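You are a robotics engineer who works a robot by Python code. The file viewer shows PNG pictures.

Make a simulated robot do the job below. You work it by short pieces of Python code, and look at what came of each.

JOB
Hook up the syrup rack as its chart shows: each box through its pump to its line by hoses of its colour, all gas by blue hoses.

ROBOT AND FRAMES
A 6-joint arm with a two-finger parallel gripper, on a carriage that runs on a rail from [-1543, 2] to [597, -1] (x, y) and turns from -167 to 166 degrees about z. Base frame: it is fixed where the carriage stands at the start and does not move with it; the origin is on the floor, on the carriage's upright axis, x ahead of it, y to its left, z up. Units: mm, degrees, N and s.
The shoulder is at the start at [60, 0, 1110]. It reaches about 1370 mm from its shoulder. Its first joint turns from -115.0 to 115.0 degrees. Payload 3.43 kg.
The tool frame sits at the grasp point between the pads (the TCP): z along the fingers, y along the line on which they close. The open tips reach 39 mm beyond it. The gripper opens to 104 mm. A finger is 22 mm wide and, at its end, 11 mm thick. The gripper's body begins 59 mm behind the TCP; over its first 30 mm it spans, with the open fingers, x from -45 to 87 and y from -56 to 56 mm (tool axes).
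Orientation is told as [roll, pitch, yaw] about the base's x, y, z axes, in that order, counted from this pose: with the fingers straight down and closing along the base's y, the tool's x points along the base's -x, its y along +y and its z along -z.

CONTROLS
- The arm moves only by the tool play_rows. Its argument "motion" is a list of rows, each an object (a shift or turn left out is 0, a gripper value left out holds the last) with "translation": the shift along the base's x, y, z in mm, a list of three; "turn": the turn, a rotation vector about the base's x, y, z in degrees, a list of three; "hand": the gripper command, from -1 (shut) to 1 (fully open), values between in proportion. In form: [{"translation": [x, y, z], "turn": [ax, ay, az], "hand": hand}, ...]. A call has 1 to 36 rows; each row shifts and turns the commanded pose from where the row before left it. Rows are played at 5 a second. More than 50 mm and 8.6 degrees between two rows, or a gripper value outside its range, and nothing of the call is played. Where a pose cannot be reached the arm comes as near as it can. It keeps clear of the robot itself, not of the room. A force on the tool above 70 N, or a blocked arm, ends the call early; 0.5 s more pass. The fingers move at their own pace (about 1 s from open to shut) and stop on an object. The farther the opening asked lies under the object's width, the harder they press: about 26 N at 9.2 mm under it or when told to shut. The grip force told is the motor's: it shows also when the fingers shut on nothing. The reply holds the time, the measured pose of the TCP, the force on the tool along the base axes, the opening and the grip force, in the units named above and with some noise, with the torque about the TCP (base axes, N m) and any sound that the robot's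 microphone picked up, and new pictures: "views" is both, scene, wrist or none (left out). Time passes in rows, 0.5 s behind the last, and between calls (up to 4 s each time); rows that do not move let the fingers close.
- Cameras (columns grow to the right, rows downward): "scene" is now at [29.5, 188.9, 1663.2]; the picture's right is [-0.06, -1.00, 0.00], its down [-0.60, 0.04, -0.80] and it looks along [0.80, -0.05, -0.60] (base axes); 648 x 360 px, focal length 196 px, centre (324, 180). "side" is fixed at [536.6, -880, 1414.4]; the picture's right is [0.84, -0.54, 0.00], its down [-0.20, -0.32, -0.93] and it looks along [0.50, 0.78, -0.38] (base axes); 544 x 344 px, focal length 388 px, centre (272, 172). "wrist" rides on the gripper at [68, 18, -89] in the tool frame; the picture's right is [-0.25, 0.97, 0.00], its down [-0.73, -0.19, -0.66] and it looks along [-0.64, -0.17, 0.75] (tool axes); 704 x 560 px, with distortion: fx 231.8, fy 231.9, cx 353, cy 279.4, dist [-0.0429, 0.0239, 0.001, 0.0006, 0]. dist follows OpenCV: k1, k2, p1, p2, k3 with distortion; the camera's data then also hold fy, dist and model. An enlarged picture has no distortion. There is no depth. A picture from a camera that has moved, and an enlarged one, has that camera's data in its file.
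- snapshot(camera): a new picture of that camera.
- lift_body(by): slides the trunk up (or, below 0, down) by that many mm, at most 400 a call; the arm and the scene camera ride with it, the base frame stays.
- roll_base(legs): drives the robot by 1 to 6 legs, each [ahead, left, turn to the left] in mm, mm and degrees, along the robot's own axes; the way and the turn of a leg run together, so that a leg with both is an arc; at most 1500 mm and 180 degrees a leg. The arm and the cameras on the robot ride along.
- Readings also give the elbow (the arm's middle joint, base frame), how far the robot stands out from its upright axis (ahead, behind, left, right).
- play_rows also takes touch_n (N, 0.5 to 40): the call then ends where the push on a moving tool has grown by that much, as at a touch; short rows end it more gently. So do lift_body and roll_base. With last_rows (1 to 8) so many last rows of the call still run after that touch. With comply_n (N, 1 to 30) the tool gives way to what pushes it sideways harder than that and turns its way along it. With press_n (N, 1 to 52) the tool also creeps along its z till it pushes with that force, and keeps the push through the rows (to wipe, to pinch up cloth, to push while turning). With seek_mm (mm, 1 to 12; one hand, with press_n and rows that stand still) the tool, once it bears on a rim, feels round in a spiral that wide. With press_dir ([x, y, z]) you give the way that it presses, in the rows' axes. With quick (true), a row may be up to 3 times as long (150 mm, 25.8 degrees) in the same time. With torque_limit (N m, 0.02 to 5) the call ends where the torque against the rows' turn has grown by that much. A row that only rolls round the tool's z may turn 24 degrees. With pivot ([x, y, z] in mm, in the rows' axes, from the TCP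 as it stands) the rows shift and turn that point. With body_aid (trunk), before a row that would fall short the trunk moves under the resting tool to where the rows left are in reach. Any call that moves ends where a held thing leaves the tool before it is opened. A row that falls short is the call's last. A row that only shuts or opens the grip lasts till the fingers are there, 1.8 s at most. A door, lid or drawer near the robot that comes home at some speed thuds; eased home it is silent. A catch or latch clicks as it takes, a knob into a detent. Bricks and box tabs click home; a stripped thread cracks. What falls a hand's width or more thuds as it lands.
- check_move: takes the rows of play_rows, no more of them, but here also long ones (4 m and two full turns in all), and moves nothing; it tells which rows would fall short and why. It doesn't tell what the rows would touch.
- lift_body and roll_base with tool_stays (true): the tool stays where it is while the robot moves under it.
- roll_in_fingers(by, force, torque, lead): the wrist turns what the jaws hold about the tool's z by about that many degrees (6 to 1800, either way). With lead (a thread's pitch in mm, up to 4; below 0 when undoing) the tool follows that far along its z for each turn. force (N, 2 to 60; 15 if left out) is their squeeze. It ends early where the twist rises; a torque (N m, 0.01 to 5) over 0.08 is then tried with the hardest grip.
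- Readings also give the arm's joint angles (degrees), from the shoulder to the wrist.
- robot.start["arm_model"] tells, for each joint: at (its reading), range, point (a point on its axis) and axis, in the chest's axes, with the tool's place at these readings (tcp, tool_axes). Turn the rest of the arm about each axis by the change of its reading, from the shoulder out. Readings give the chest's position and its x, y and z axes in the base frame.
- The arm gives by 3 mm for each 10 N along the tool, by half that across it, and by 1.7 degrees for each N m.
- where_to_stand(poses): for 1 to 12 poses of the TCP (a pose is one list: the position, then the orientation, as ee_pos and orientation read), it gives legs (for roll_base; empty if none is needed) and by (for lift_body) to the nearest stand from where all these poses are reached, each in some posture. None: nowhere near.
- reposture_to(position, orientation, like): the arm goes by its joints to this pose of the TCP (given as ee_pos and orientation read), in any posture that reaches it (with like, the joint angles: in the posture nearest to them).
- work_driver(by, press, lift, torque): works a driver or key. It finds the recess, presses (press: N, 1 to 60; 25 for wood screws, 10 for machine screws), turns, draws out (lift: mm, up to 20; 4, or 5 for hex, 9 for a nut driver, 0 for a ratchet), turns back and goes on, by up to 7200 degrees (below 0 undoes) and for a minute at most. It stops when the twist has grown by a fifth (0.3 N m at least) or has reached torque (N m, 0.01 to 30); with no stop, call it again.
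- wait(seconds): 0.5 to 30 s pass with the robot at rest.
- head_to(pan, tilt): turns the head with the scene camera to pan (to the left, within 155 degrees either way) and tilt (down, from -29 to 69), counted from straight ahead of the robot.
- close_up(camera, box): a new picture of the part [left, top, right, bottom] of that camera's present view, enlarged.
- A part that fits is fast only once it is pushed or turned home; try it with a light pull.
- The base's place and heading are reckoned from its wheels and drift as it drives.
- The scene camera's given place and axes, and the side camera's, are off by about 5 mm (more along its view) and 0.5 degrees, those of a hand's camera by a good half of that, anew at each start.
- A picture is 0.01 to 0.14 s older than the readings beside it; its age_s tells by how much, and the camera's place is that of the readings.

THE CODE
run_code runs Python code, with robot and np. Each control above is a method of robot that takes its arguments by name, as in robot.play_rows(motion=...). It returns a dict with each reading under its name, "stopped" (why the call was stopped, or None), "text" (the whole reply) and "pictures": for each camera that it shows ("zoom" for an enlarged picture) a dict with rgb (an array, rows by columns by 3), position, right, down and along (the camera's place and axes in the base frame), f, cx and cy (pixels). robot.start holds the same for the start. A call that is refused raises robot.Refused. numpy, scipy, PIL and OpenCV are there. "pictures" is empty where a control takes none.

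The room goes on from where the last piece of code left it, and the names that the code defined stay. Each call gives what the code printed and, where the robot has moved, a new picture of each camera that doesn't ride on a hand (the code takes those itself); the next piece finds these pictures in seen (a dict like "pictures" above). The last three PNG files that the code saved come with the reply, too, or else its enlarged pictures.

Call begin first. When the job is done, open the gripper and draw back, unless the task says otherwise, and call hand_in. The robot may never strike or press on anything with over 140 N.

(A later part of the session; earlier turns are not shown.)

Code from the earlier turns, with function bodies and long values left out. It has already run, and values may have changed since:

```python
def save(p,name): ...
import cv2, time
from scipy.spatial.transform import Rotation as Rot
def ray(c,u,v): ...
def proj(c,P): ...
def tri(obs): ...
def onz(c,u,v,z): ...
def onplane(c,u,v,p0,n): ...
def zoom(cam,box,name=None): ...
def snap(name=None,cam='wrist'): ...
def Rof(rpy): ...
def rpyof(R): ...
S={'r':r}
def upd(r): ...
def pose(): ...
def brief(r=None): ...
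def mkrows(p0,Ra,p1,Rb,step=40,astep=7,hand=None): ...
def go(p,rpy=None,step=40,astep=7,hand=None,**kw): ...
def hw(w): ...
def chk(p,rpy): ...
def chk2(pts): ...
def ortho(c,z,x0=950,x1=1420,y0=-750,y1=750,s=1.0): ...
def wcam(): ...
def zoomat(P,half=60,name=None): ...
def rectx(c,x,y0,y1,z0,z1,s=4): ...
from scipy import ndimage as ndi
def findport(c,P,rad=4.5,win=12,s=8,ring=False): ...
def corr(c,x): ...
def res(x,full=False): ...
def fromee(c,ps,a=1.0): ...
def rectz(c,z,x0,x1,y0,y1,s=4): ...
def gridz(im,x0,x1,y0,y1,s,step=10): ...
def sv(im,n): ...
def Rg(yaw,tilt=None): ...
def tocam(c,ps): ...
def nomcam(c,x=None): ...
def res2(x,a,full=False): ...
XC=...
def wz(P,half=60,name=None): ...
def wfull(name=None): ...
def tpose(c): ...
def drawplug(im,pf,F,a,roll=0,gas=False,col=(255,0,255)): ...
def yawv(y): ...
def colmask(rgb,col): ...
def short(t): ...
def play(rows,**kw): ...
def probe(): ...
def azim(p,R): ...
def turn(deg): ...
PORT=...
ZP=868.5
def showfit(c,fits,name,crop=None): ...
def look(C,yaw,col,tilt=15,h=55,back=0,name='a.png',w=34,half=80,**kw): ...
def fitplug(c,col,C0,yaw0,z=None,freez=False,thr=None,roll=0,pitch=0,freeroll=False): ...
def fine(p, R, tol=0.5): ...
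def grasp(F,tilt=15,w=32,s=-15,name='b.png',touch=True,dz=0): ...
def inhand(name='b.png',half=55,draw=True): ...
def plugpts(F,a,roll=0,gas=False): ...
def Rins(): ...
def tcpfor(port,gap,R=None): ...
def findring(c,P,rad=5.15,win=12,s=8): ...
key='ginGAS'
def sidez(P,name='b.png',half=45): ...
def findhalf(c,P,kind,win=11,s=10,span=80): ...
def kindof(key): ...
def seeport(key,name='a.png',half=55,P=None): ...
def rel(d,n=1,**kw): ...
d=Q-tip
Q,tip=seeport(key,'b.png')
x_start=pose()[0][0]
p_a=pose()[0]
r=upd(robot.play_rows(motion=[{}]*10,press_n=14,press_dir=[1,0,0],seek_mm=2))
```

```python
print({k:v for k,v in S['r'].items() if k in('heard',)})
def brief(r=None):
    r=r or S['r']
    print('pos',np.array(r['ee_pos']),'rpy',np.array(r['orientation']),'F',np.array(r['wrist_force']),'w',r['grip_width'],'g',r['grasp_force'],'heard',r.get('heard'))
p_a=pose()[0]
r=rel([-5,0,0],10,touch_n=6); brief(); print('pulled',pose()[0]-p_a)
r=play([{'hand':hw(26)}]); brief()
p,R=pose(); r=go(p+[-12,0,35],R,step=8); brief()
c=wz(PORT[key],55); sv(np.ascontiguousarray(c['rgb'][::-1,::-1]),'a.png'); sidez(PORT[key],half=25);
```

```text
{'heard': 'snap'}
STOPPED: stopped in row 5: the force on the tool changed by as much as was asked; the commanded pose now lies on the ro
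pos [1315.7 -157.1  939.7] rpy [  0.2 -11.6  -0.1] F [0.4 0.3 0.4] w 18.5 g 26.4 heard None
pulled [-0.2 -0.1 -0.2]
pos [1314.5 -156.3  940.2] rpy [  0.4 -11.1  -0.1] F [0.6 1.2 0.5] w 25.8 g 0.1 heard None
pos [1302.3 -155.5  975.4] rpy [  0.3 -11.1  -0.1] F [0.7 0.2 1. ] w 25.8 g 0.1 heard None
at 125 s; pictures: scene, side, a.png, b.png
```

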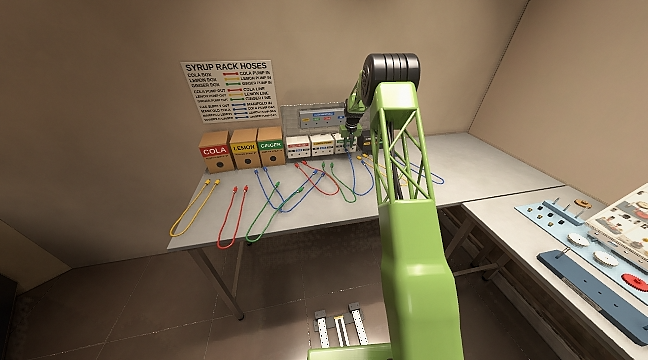

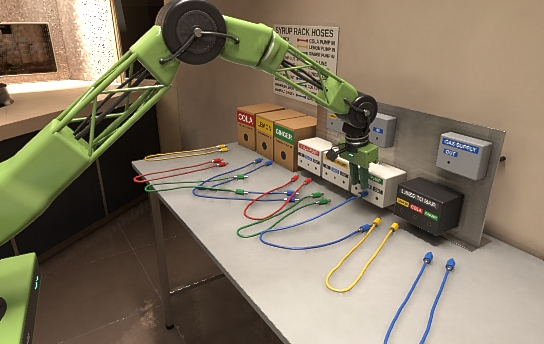

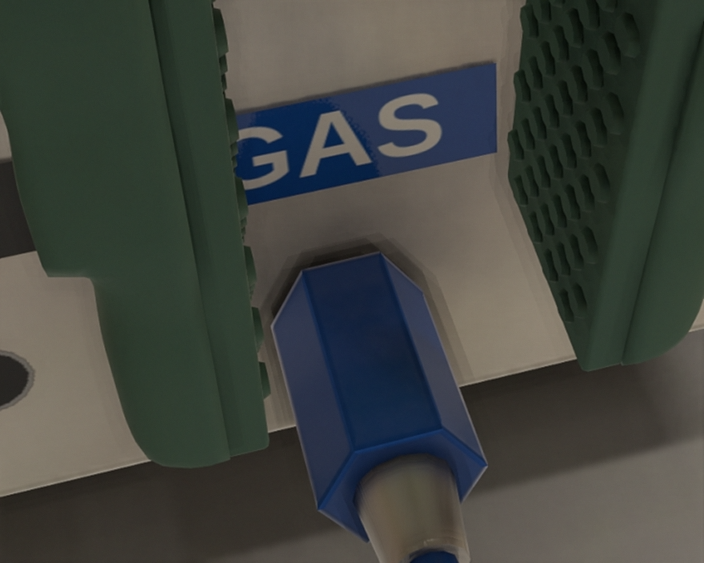

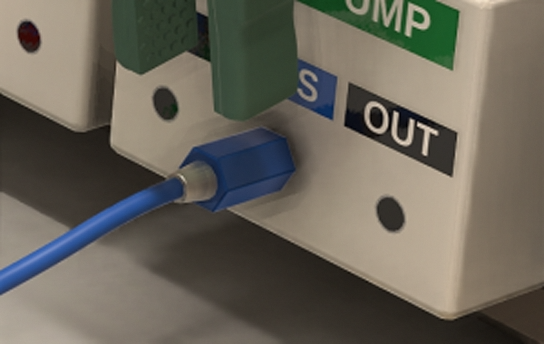

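```python
DONE=['ginGAS']
def ensure(p,R,lim=19.5,want=None):
    # turn the carriage (tool held in place) so that the pose is within the first joint's range
    az=azim(p,R); p0,Ra=pose(); az0=azim(p0,Ra)
    if abs(az)<=lim: return True
    need=az-np.sign(az)*(lim-4 if want is None else want)
    need=np.clip(need,(az0-18)*0.93,(az0+18)*0.93)
    if abs(need)>1: turn(need)
    return abs(azim(p,R))<=lim
def travel(p,R,step=40,hand=None,**kw):
    R=R if np.ndim(R)==2 else Rof(R); p=np.array(p,float)
    for it in range(4):
        if ensure(p,R): return go(p,R,step=step,hand=hand,**kw)
        p0,Ra=pose(); rv=Rot.from_matrix(R@Ra.T).as_rotvec()
        for f in np.arange(0.95,0,-0.05):
            pm=p0+f*(p-p0); Rm=Rot.from_rotvec(f*rv).as_matrix()@Ra
            if abs(azim(pm,Rm))<17: break
        go(pm,Rm,step=step,hand=hand,**kw)
    raise RuntimeError('travel')
def survey(y,name='a.png',x=1210,z=1170,span=420,pitch=18,x0=900,s=1.2):
    travel([x,y,z],Rof([0,pitch,14]),hand=1); upd(robot.wait(seconds=0.5))
    c=corr(fromee(zoom('wrist',[120,0,584,369]),pose(),0.5),XC); w=wfull(); bx=(x0,1400,y-span,y+span)
    a=rectz(w,ZP-2,*bx,s); b=rectz(c,ZP-2,*bx,s); m=ndi.binary_erosion(b.sum(2)>0,iterations=2); a[m]=b[m]
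    sv(gridz(a,*bx,s,50),name); return c
p,R=pose(); go(p+[-60,0,120],R)
survey(-150);
```

```text
at 128 s; pictures: scene, side, a.png
```

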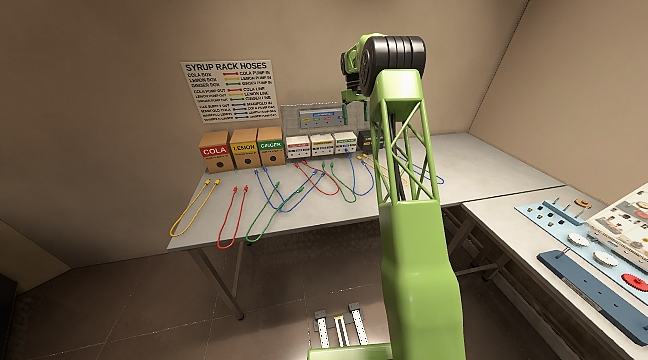

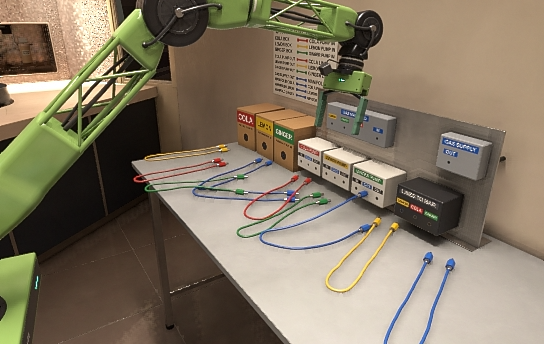

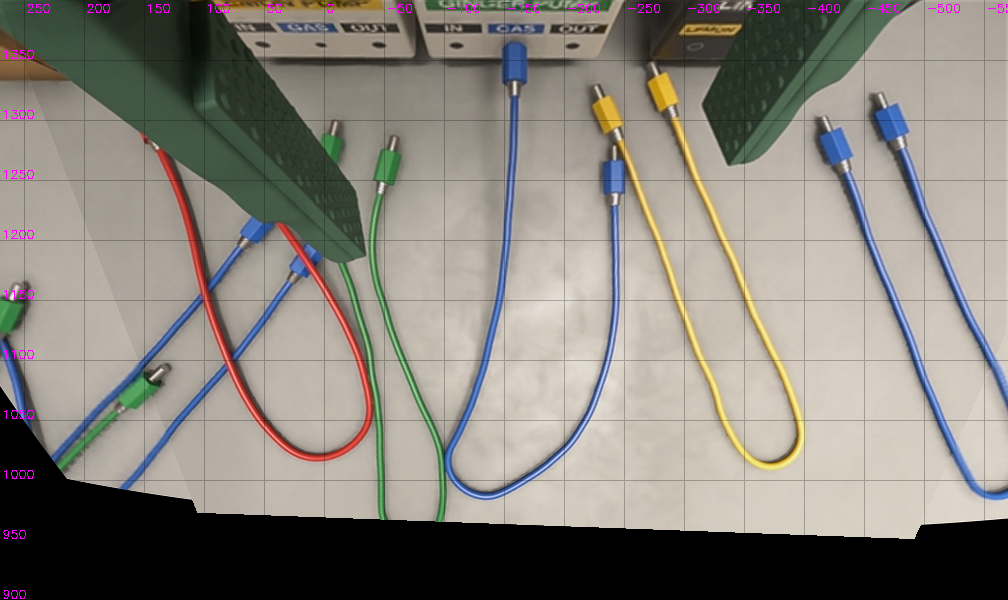

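```python
PORT.update({'manLEM':[1388,64,1073.8],'manGIN':[1388,13,1073.8],'manCOLA':[1388,-38,1073.8],'manIN':[1388,-133,1073.8],'colabox':[1336,556,910],'lembox':[1336,414,910],'ginbox':[1336,271,910]})
BOX={'pumps':[1337,1450,-221,188,896,990],'lines':[1337,1450,-402,-264,896,993],'boxes':[1334,1560,205,622,860,1032],'man':[1387,1450,-170,97,1050,1138],'sup':[1387,1450,-442,-332,1051,1139],'plate':[1438,1460,-460,200,860,1175]}
def boxpts(x0,x1,y0,y1,z0,z1,d=4):
    g=np.meshgrid(*[np.linspace(a,b,int(np.ceil((b-a)/d))+1) for a,b in((x0,x1),(y0,y1),(z0,z1))],indexing='ij'); return np.stack([k.ravel() for k in g],1)
BODY=np.vstack([boxpts(-45,35,-56,56,-150,-59,6),boxpts(35,87,-5,40,-105,-59,6)])
def clear(p,R,w=32,skip=()):
    zt=19.9+0.183*w; pts=[BODY]
    for sg in (1,-1):
        for q in (boxpts(-11,11,w/2,w/2+11,zt-20,zt,2.5),boxpts(-11,11,w/2,w/2+16,-59,zt-20,3)): pts.append(q*[1,sg,1])
    W=np.vstack(pts)@R.T+p; out={}
    B=dict(BOX)
    for k in DONE:
        if k not in skip: x,y,z=PORT[k]; B[k]=[x-37,x,y-9,y+9,z-9,z+9]
    for k,b in B.items():
        lo=np.array(b[::2]);hi=np.array(b[1::2]); d=np.maximum(lo-W,W-hi); dd=np.where((d>0).any(1),np.linalg.norm(np.maximum(d,0),axis=1),d.max(1)); out[k]=dd.min()
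    k=min(out,key=out.get); return round(float(out[k]),1),k
def gtcp(C,yaw,tilt,s=-15):
    R=Rg(yaw,tilt); G=np.array([C[0],C[1],ZP])+yawv(yaw)*(13+s); tl=np.radians(tilt); zt=860.5+23.2*np.cos(tl)+8.8*np.sin(tl)
    return G-R[:,2]*((zt+1-G[2])/np.cos(tl)),R
for C,yaw in [([1260,-51],-14),([1307,-234],22),([1322,-282],20),([1315,97],25),([1295,143],22)]:
    print(C,[(t,clear(*gtcp(C,yaw,t))) for t in (15,20,25,30,35,40)])
travel([1230,-51,1020],Rg(-14,15),hand=hw(34))
F=look([1260,-51],-14,'g',h=40,back=10)
```

```text
[1260, -51] [(15, (42.6, 'pumps')), (20, (50.2, 'pumps')), (25, (58.0, 'pumps')), (30, (66.0, 'pumps')), (35, (65.9, 'pumps')), (40, (66.0, 'pumps'))]
[1307, -234] [(15, (-10.9, 'lines')), (20, (-3.6, 'lines')), (25, (3.9, 'lines')), (30, (11.5, 'lines')), (35, (19.1, 'lines')), (40, (23.0, 'lines'))]
[1322, -282] [(15, (-24.3, 'lines')), (20, (-17.0, 'lines')), (25, (-9.4, 'lines')), (30, (-1.7, 'lines')), (35, (6.1, 'lines')), (40, (11.1, 'lines'))]
[1315, 97] [(15, (-21.1, 'pumps')), (20, (-14.0, 'pumps')), (25, (-6.7, 'pumps')), (30, (0.7, 'pumps')), (35, (8.2, 'pumps')), (40, (14.5, 'pumps'))]
[1295, 143] [(15, (1.1, 'pumps')), (20, (8.4, 'pumps')), (25, (15.9, 'pumps')), (30, (23.5, 'pumps')), (35, (31.1, 'pumps')), (40, (33.0, 'pumps'))]
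plug [1269.44   -3.66  868.49] yaw -11.3 pitch -0.0 roll -0.0 err 1.57
at 132 s; pictures: scene, side, a.png
```

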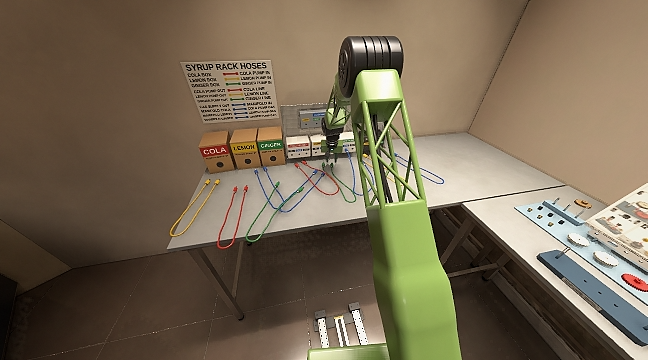

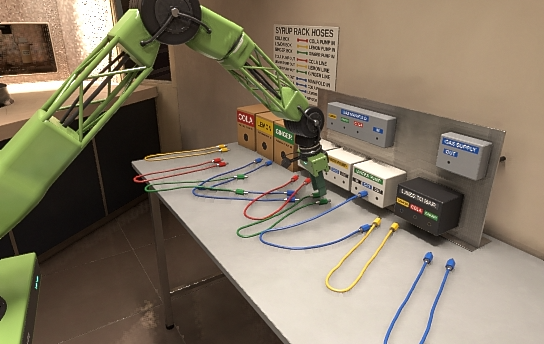

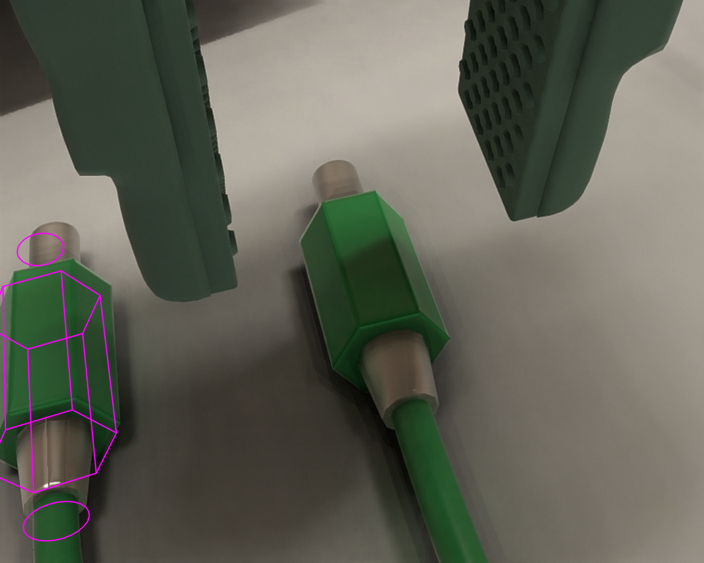

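```python
def colmask(rgb,col):
    f=np.asarray(rgb).astype(np.float32); R_,G_,B_=f[...,0],f[...,1],f[...,2]
    if col=='b': return (B_-np.maximum(R_,0.9*G_))/(B_+12)
    if col=='r': return (R_-G_)/(R_+12)-0.1
    if col=='y': return (G_-B_)/(G_+12)*(R_>G_*0.95)*(G_>0.5*R_)-0.08
    if col=='g': return (G_-0.5*(R_+B_))/(G_+12)*(G_>R_)*(G_>B_)
THR={'b':0.2,'r':0.27,'y':0.27,'g':0.28}
c=F['c']; F=fitplug(c,'g',[1260,-51],-14); F['c']=c; print({k:v for k,v in F.items() if k!='c'}); showfit(c,[F],'a.png')
sv(np.clip(colmask(c['rgb'],'g')*400,0,255).astype(np.uint8)[::-1,::-1].copy(),'b.png')
```

```text
{'C': array([1258.7 ,  -53.21,  868.5 ]), 'yaw': np.float64(-15.945841244577947), 'a': array([ 0.96, -0.27, -0.  ]), 'roll': np.float64(0.0003642982245717447), 'pitch': np.float64(-0.0017607474545795702), 'err': np.float64(0.2264555145624354), 'col': 'g'}
at 132 s; pictures: a.png, b.png
```

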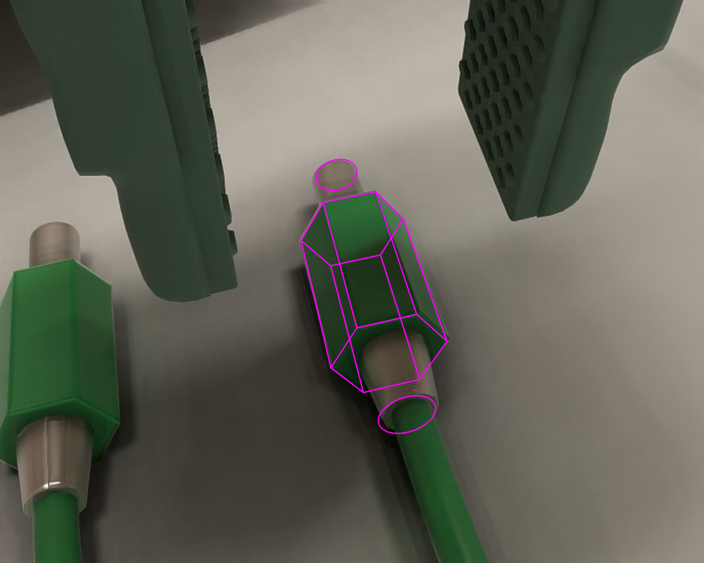

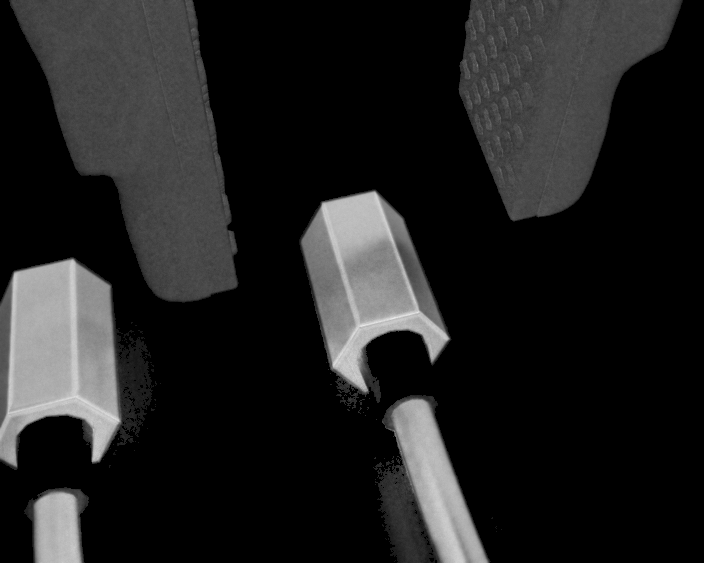

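```python
def grasp(F,tilt=15,w=32,s=-15,touch=True,dz=0,w2=24):
    R=Rg(F['yaw'],tilt); G=F['C']+yawv(F['yaw'])*(13+s); tl=np.radians(tilt)
    zt=860.5+23.2*np.cos(tl)+8.8*np.sin(tl)+(F['C'][2]-ZP)+dz
    def tcp(z): return G-R[:,2]*((z-G[2])/np.cos(tl))
    p=tcp(zt+1); cl=clear(p,R,w); print('clear',cl)
    assert cl[0]>2
    go(tcp(zt+26),R,step=15,hand=hw(w))
    r=go(tcp(zt+3)+[0,0,3],R,step=5,touch_n=6)
    if r['stopped']: brief(); return False
    play([{'hand':hw(w2)}])
    if touch:
        r=play([{'translation':[0,0,-0.7]}]*12,touch_n=3); print('touch z',r['ee_pos'][2],'exp %.1f'%(zt+1.1),r['wrist_force'])
    else: go(p,R,step=3)
    r=play([{'hand':-1},{'hand':-1}]); brief()
    S['gp']=pose(); S['F']=F; p,R=pose(); S['Ft']=R.T@(F['C']+13*F['a']-p); S['Ft'][1]=0; S['at']=R.T@F['a']; S['at'][1]=0; S['at']/=np.linalg.norm(S['at'])
    print('front in tool',S['Ft'],S['at']); return 14<r['grip_width']<20
def inhand(name='b.png',half=55,draw=True):
    p,R=pose(); c=wz(p+R@(S['Ft']-6*S['at']),half); im=c['rgb'].copy(); pt,Rt=tpose(c)
    if draw: drawplug(im,lambda P:proj(c,P),pt+Rt@S['Ft'],Rt@S['at'],0 if S['r']['grip_width']>17.2 else 30,S['F']['col']=='b')
    sv(np.ascontiguousarray(im[::-1,::-1]),name); return c
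if grasp(F):
    rel([-5,0,40],4); ch=inhand('a.png')
    r=travel([1230,-80,1020],Rins(),step=20); brief()
    r=travel([1230,-230,1020],Rins(),step=20); brief()
    zoom('side',[180,130,480,320],'b.png')
```

```text
clear (42.3, 'pumps')
STOPPED: stopped in row 11: the force on the tool changed by as much as was asked; the commanded pose now lies on the r
touch z 886.8 exp 886.3 [0.6, 0.0, -0.2]
pos [1251.   -50.9  886.7] rpy [  0.1 -15.1 -16. ] F [-0.8 -0.8  0.4] w 18.7 g 26.4 heard None
front in tool [-15.57   0.    23.06] [-0.97  0.    0.26]
pos [1229.8  -79.7 1020.3] rpy [  0.  -14.9  -0.1] F [-0.2 -0.2 -0.3] w 18.7 g 26.1 heard None
pos [1230.8 -229.7 1020.9] rpy [ -0.3 -15.    0.3] F [-0.7  0.4 -0.3] w 18.7 g 25.7 heard None
at 144 s; pictures: scene, side, a.png, b.png
```

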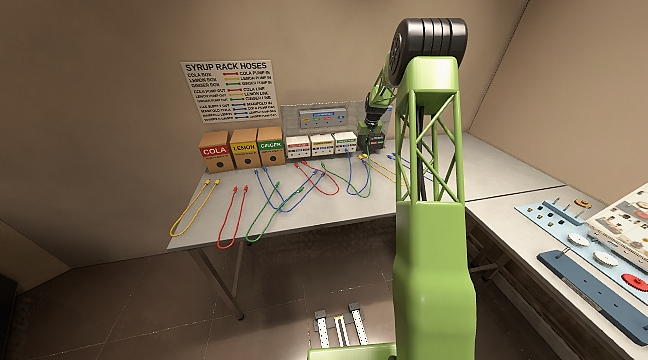

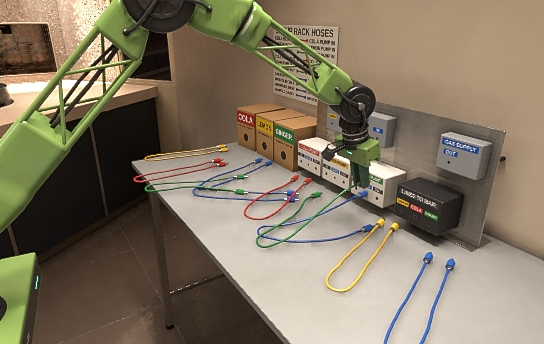

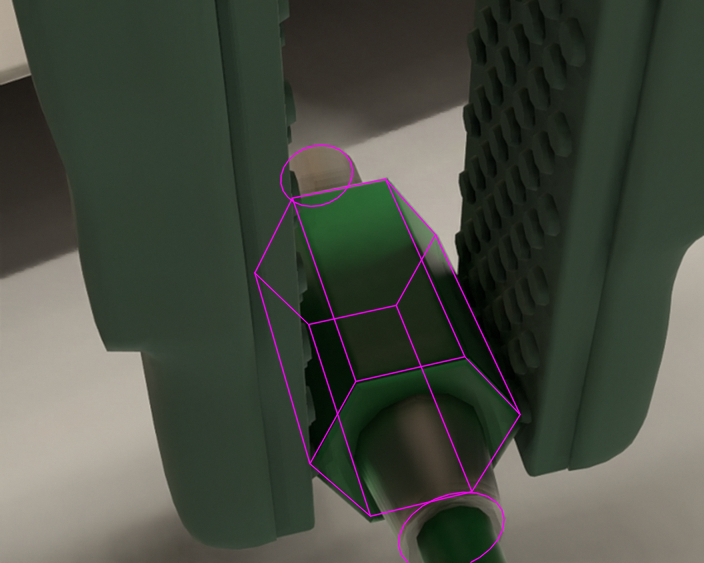

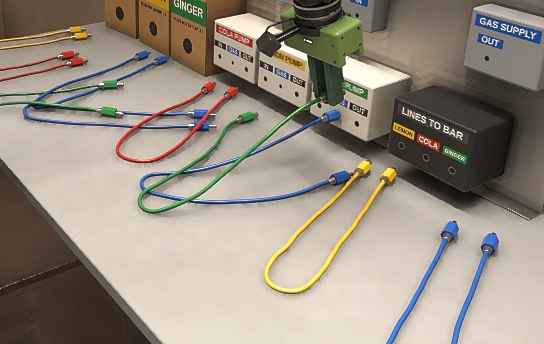

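```python
TIPOFF=np.array([0,-0.6,0])
def approach(key,name='a.png',up=25,step=20):
    R=Rins(); P=PORT[key]
    for g in (50,16,-14):
        cl=clear(tcpfor(P,g),R,18.5); 
        if cl[0]<1: print('clearance at gap',g,cl)
    travel(tcpfor(P,55)+[0,0,up],R,step=step); ensure(tcpfor(P,-14),R,lim=20)
    go(tcpfor(P,45),R,step=12); r=go(tcpfor(P,16)+[0,2.5,0],R,step=10,touch_n=8); upd(robot.wait(seconds=0.5)); brief()
    Q,tip=seeport(key,name); S['d']=Q-tip-TIPOFF; S['Q']=Q; return S['d']
def push(key,force=14,name='b.png',seek=2):
    d=S['d']; assert abs(d[1])<9 and abs(d[2])<6
    rel([d[0]-9,d[1],d[2]],3); upd(robot.wait(seconds=0.5))
    Q,tip=seeport(key,name,P=S['Q']); d=Q-tip-TIPOFF
    if np.hypot(d[1],d[2])>2.6: print('second look disagrees'); return False
    rel([d[0]-4,d[1]*0.8,d[2]*0.8],2); p0=pose()[0]
    r=rel([20,0,0],20,touch_n=4); print('to touch %.1f (face expected at 4)'%(r['ee_pos'][0]-p0[0]),r['wrist_force'],r.get('heard'))
    h=r.get('heard')
    r=upd(robot.play_rows(motion=[{}]*10,press_n=force,press_dir=[1,0,0],seek_mm=seek)); brief(); print(r['stopped'],'| total in',pose()[0]-p0-[4,0,0])
    PORT[key]=[PORT[key][0],Q[1],Q[2]]
    return 'snap' in str(h)+str(r.get('heard'))
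def letgo(key,name='c.png',pull=6,w=26):
    p_a=pose()[0]; r=rel([-5,0,0],10,touch_n=pull); dp=pose()[0]-p_a; print('pulled',dp,'held' if r['stopped'] else 'NOT HELD',r.get('heard'))
    if not r['stopped'] or dp[0]<-2.5: return False
    play([{'hand':hw(w)}]); p,R=pose(); r=go(p+[-12,0,38],R,step=8)
    c=wz(PORT[key],60); sv(np.ascontiguousarray(c['rgb'][::-1,::-1]),name); DONE.append(key); print(DONE); return True
key='ginLINE'; approach(key)
```

```text
pos [1286.5 -375.7  937.3] rpy [  0.2 -15.5   0.2] F [-0.7  0.1  0.5] w 18.7 g 26.0 heard None
port [1338.  -375.4  918.3] q 100.8 tip [1322.27 -374.95  918.78] port-tip [15.73 -0.45 -0.48] axis [1.   0.   0.01]
at 150 s; pictures: scene, side, a.png
```

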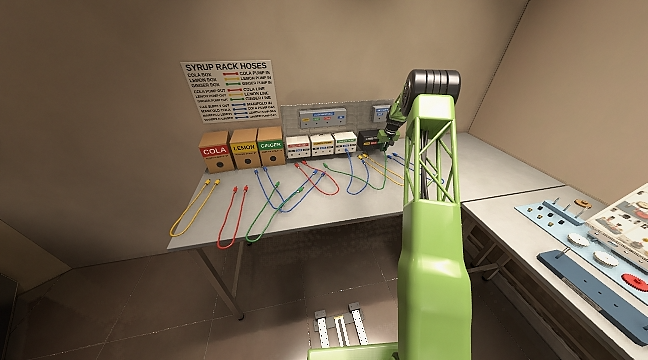

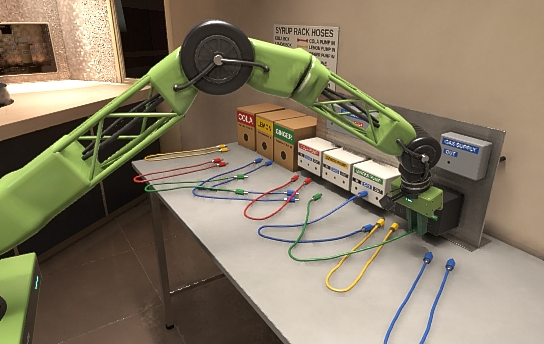

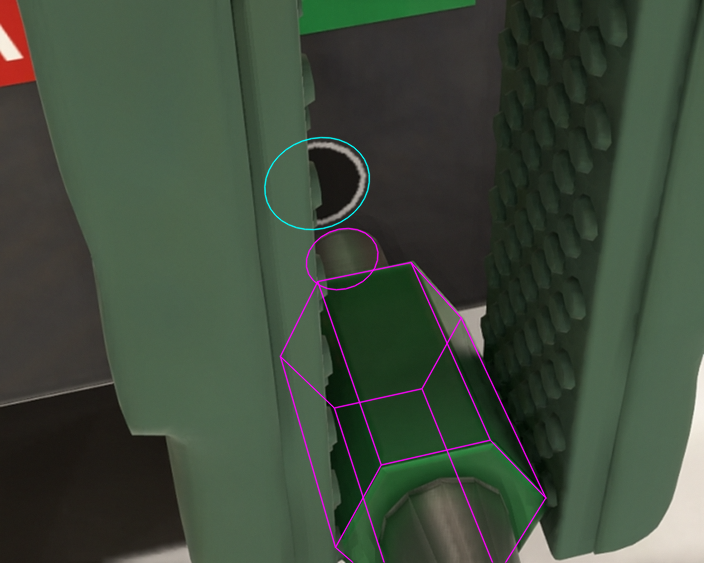

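```python
if push(key): letgo(key)
```

```text
port [1338. -376.  918.] q 77.3 tip [1329.33 -375.6   917.27] port-tip [ 8.67 -0.4   0.73] axis [1.   0.   0.01]
STOPPED: stopped in row 8: the force on the tool changed by as much as was asked; the commanded pose now lies on the ro
to touch 4.6 (face expected at 4) [-0.6, -1.6, -0.2] None
pos [1316.1 -376.7  939.3] rpy [  0.  -11.8   1.1] F [-1.5 -0.9 -0.5] w 18.7 g 25.6 heard snap
stopped in row 10: it sank and bears again, or is held from two sides; the commanded pose is now the measured one | total in [12.7 -1.6  2.5]
STOPPED: stopped in row 5: the force on the tool changed by as much as was asked; the commanded pose now lies on the ro
pulled [-0.1  0.  -0.2] held None
['ginGAS', 'ginLINE']
at 168 s; pictures: scene, side, b.png, c.png
```

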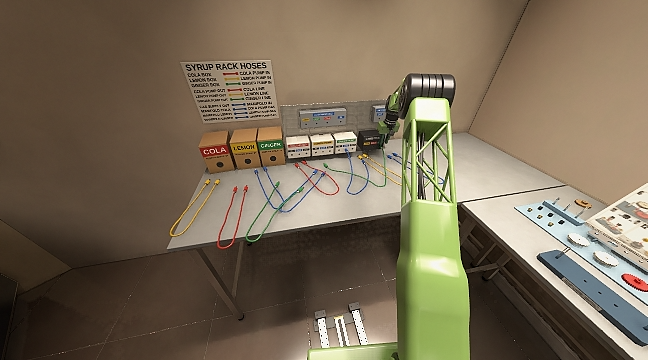

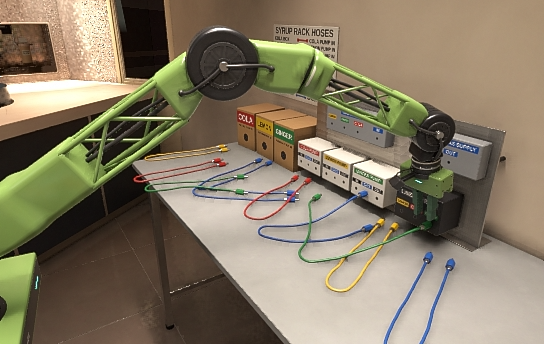

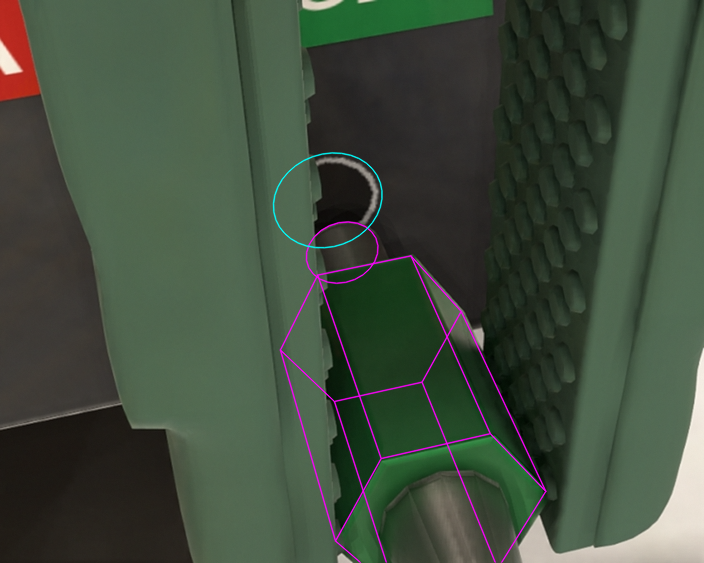

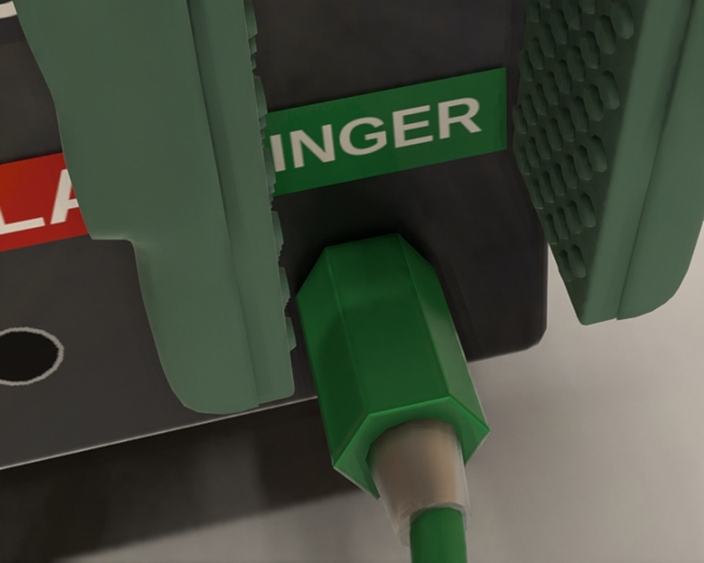

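```python
def look(C,yaw,col,tilt=15,h=40,back=10,name='a.png',w=34,half=80,**kw):
    R=Rg(yaw,tilt); p=np.array([C[0],C[1],ZP])-yawv(yaw)*(2+back)-R[:,2]*19+[0,0,h]
    cl=clear(p,R,w); assert cl[0]>3,cl
    travel(p+[-10,0,70],R,hand=hw(w)); ensure(gtcp(C,yaw,tilt)[0],R,lim=20)
    r=go(p,R,step=20); upd(robot.wait(seconds=0.5))
    c=wz([C[0],C[1],ZP],half); S['c']=c
    try: F=fitplug(c,col,C,yaw,**kw)
    except Exception as e:
        sv(np.ascontiguousarray(c['rgb'][::-1,::-1]),name); print('fit failed',e); return None
    showfit(c,[F],name); F['c']=c; F['ok']=F['err']<0.45 and np.linalg.norm(F['C'][:2]-np.array(C[:2]))<15
    print('plug',F['C'],'yaw %.1f pitch %.1f roll %.1f err %.2f'%(F['yaw'],F['pitch'],F['roll'],F['err']),F['ok']); return F
def rise(dx=-50,z=1030):
    p,R=pose(); go([p[0]+dx,p[1],max(z,p[2])],R,step=25)
rise()
F=look([1307,-234],22,'y',tilt=30,back=20)
```

```text
plug [1306.85 -245.32  868.5 ] yaw 18.6 pitch -0.0 roll 0.0 err 0.17 True
at 172 s; pictures: scene, side, a.png
```

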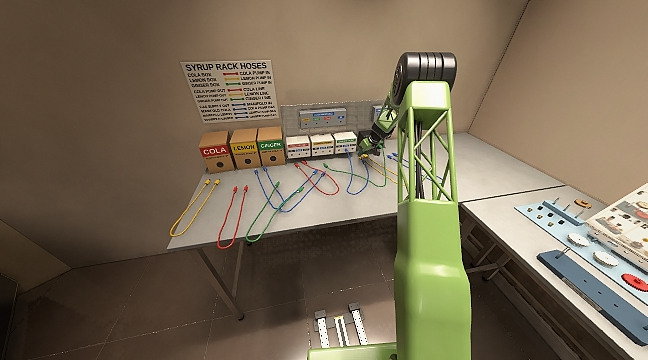

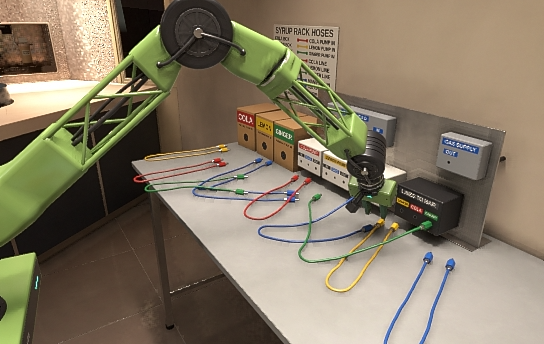

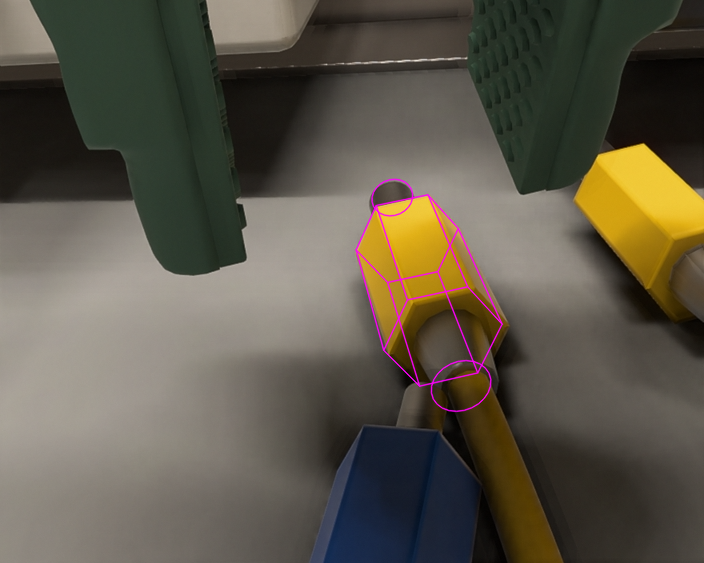

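```python
if grasp(F,tilt=30,w=30):
    rel([-12,0,10],3); rel([-18,0,35],3); ch=inhand('b.png')
    r=travel([1240,-235,1000],Rins(),step=20); brief()
    r=travel([1240,-70,1000],Rins(),step=20); brief()
    key='lemOUT'; approach(key)
    zoom('side',[180,130,480,320],'c.png')
```

```text
clear (14.8, 'lines')
STOPPED: stopped in row 6: the force on the tool changed by as much as was asked; the commanded pose now lies on the ro
touch z 886.4 exp 886.1 [0.7, 0.2, -0.2]
pos [1292.9 -251.5  886.4] rpy [ -0.3 -29.9  18.3] F [-0.2  0.1 -0.8] w 18.3 g 25.8 heard None
front in tool [-15.51   0.    29.56] [-0.87  0.    0.5 ]
pos [1240.  -236.5 1000.2] rpy [ -0.1 -30.2   0.5] F [ 0.4 -0.4  0.6] w 19.0 g 25.2 heard None
pos [1239.2  -69.4  999.6] rpy [  0.1 -29.9   0. ] F [ 0.3  0.  -0.2] w 18.5 g 25.8 heard None
pos [1279.2  -56.2  934.9] rpy [  0.  -30.2  -0.3] F [ 0.1  1.  -0.3] w 18.5 g 26.2 heard None
port [1338.   -58.5  918.5] q 94.4 tip [1321.43  -56.61  917.23] port-tip [16.57 -1.89  1.27] axis [ 1.   -0.01  0.01]
at 187 s; pictures: scene, side, b.png, a.png, c.png
```

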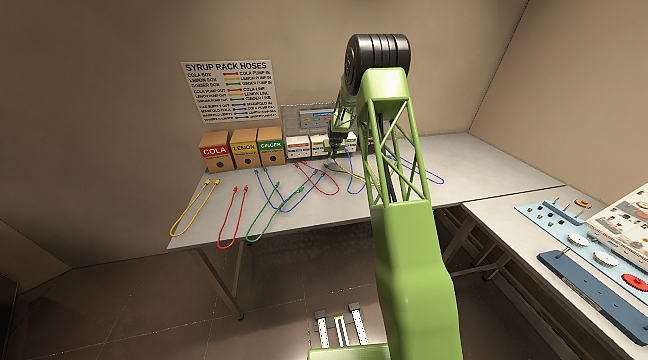

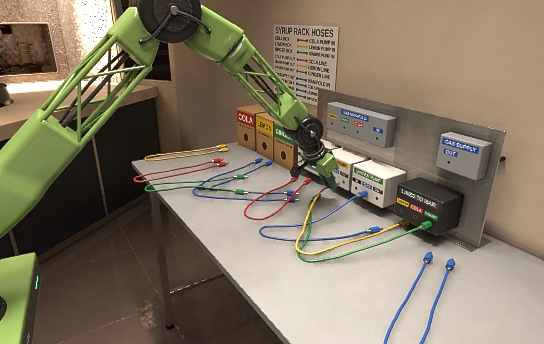

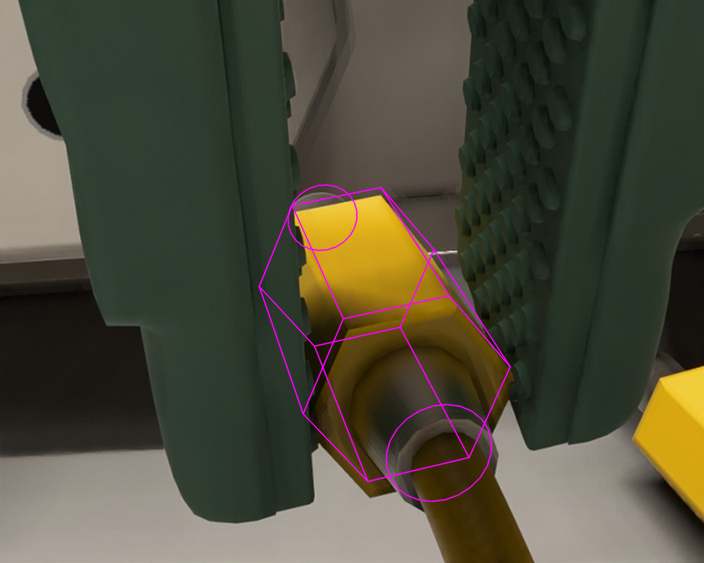

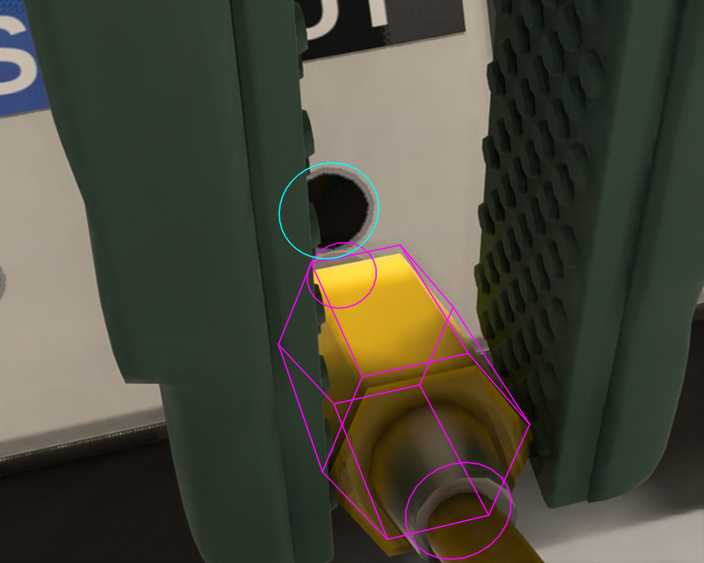

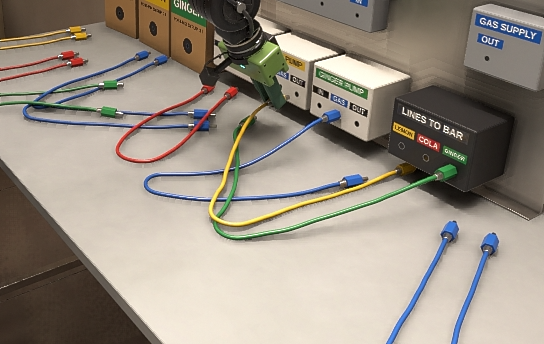

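```python
def refine(c):
    col=S['F']['col']; m=ndi.gaussian_filter(colmask(c['rgb'],col),0.7); pt,Rt=tpose(c); a=Rt@S['at']; Fw=pt+Rt@S['Ft']
    l=np.cross([0,0,1.],a); l/=np.linalg.norm(l); u=np.cross(a,l); top=7.75 if S['r']['grip_width']>17.2 else 8.2
    ds=[]
    for t in ((-2.5,-1.5,-0.5,0.5,1.5) if top<8 else (-1.3,-1,-0.7)):
        hs=np.arange(6,-6,-0.05); q=proj(c,Fw+t*l+np.outer(top+hs,u)); val=ndi.map_coordinates(m,[q[:,1],q[:,0]],order=1); i=np.argmax(val>THR[col]+0.03)
        if i>0: ds.append(hs[i])
    if not ds: print('refine failed'); return
    dz=np.median(ds); print('held plug height correction %.2f'%dz, np.round(ds,1))
    if abs(dz)<3.5: S['Ft']=S['Ft']+Rt.T@(dz*u); S['Ft'][1]=0
refine(S['c']); Q,tip=seeport(key,'a.png'); S['d']=Q-tip-TIPOFF; S['Q']=Q
if push(key): letgo(key)
```

```text
held plug height correction -0.85 [-0.9 -0.9 -0.8 -0.8 -0.8]
port [1338.   -58.5  918.5] q 96.1 tip [1321.43  -56.61  916.38] port-tip [16.57 -1.89  2.12] axis [ 1.   -0.01  0.01]
port [1338.   -58.3  919.1] q 58.3 tip [1328.44  -57.71  919.78] port-tip [ 9.56 -0.59 -0.68] axis [ 1.   -0.01  0.01]
STOPPED: stopped in row 10: the force on the tool changed by as much as was asked; the commanded pose now lies on the r
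to touch 7.7 (face expected at 4) [0.9, -0.6, -0.6] None
pos [1309.8  -59.4  940. ] rpy [  0.1 -27.2  -0.1] F [-1.2 -1.2  0. ] w 18.5 g 25.4 heard snap
stopped in row 10: it sank and bears again, or is held from two sides; the commanded pose is now the measured one | total in [13.8 -0.9  2.9]
STOPPED: stopped in row 5: the force on the tool changed by as much as was asked; the commanded pose now lies on the ro
pulled [-0.1  0.   0. ] held None
['ginGAS', 'ginLINE', 'lemOUT']
at 199 s; pictures: scene, side, a.png, b.png, c.png
```

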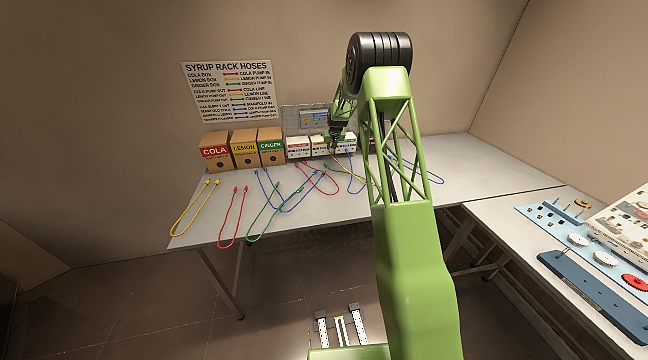

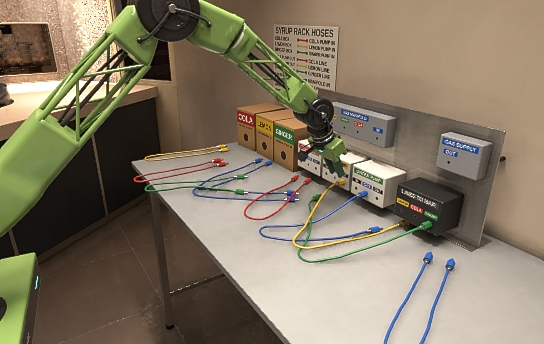

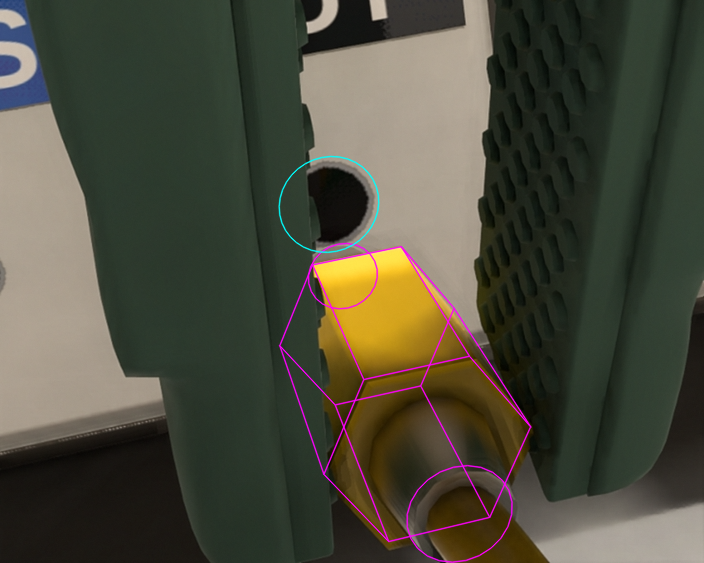

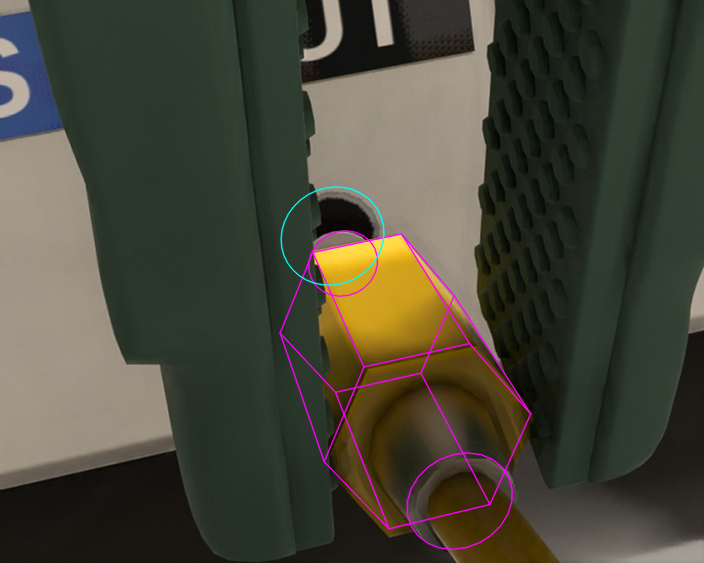

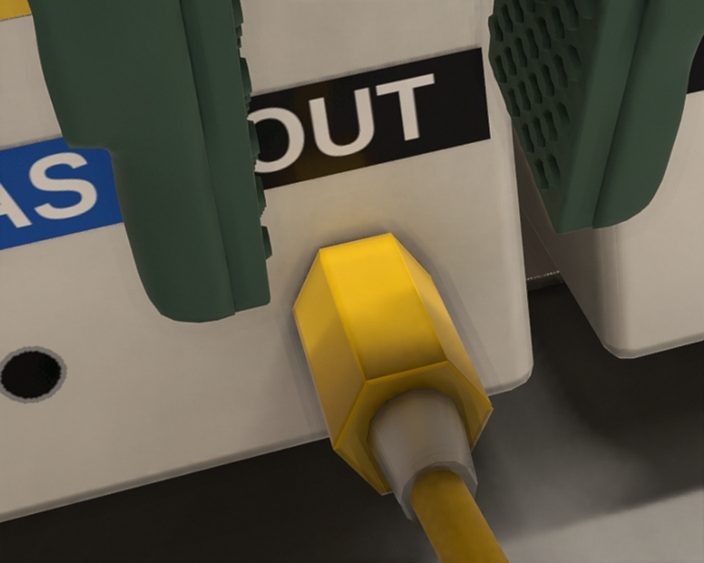

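```python
rise(-70,1080)
survey(-170,x=1200,z=1170,span=330,x0=960,s=1.5)
travel([1230,-285,1000],Rg(0,15),hand=1); upd(robot.wait(seconds=0.5))
c=wz([1290,-280,ZP],130); bx=(1200,1400,-400,-190); sv(gridz(rectz(c,ZP,*bx,3),*bx,3,20),'b.png')
```

```text
at 205 s; pictures: scene, side, a.png, b.png
```

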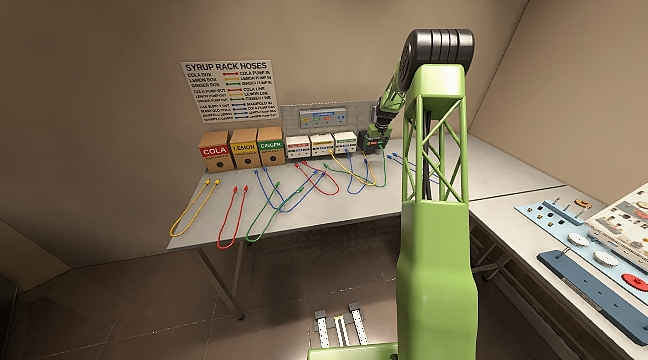

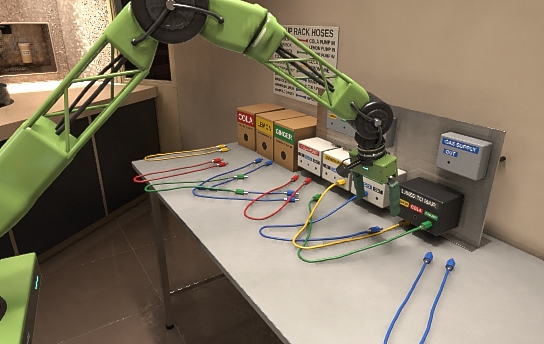

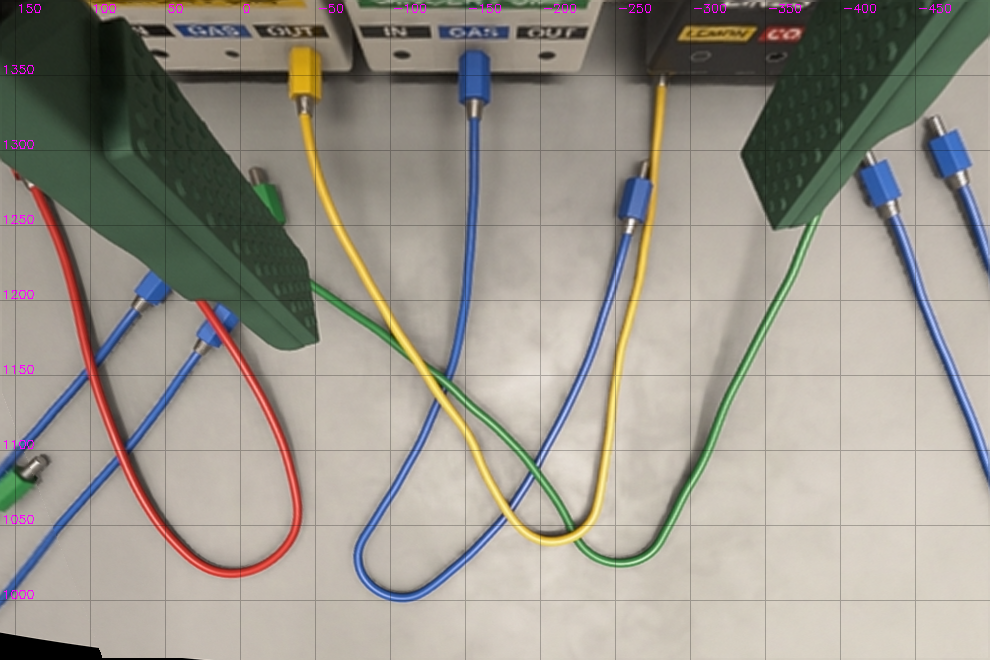

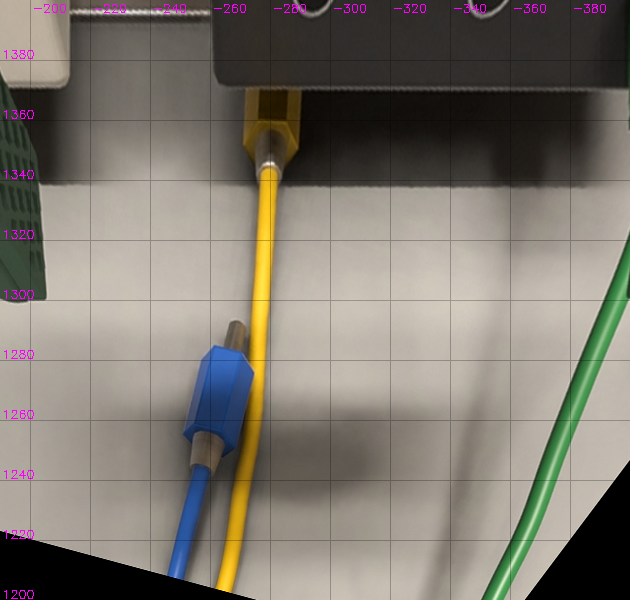

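```python
def pinch(P,yaw,tilt=15,w=16,wc=2,ztab=860.5):
    R=Rg(yaw,tilt); tl=np.radians(tilt); tip=np.array([P[0],P[1],ztab+8.8*np.sin(tl)]); p=tip-R[:,2]*(19.9+0.183*w)
    cl=clear(p,R,w); print('clear',cl); assert cl[0]>2
    travel(p-R[:,2]*60+[0,0,20],R,hand=hw(w)); ensure(p,R); go(p-R[:,2]*22,R,step=15); upd(robot.wait(seconds=0.5))
    return p,R
p_,R_=pinch([1312,-277],-3,tilt=27)
c=wz([1312,-277,866],70); im=c['rgb'].copy()
for t in boxpts(-11,11,-8,8,22,22,22):
    q=proj(c,p_+R_@t); cv2.circle(im,(int(q[0]),int(q[1])),3,(255,0,255),-1)
sv(im[::-1,::-1].copy(),'a.png')
```

```text
clear (19.1, 'pumps')
at 208 s; pictures: scene, side, a.png
```

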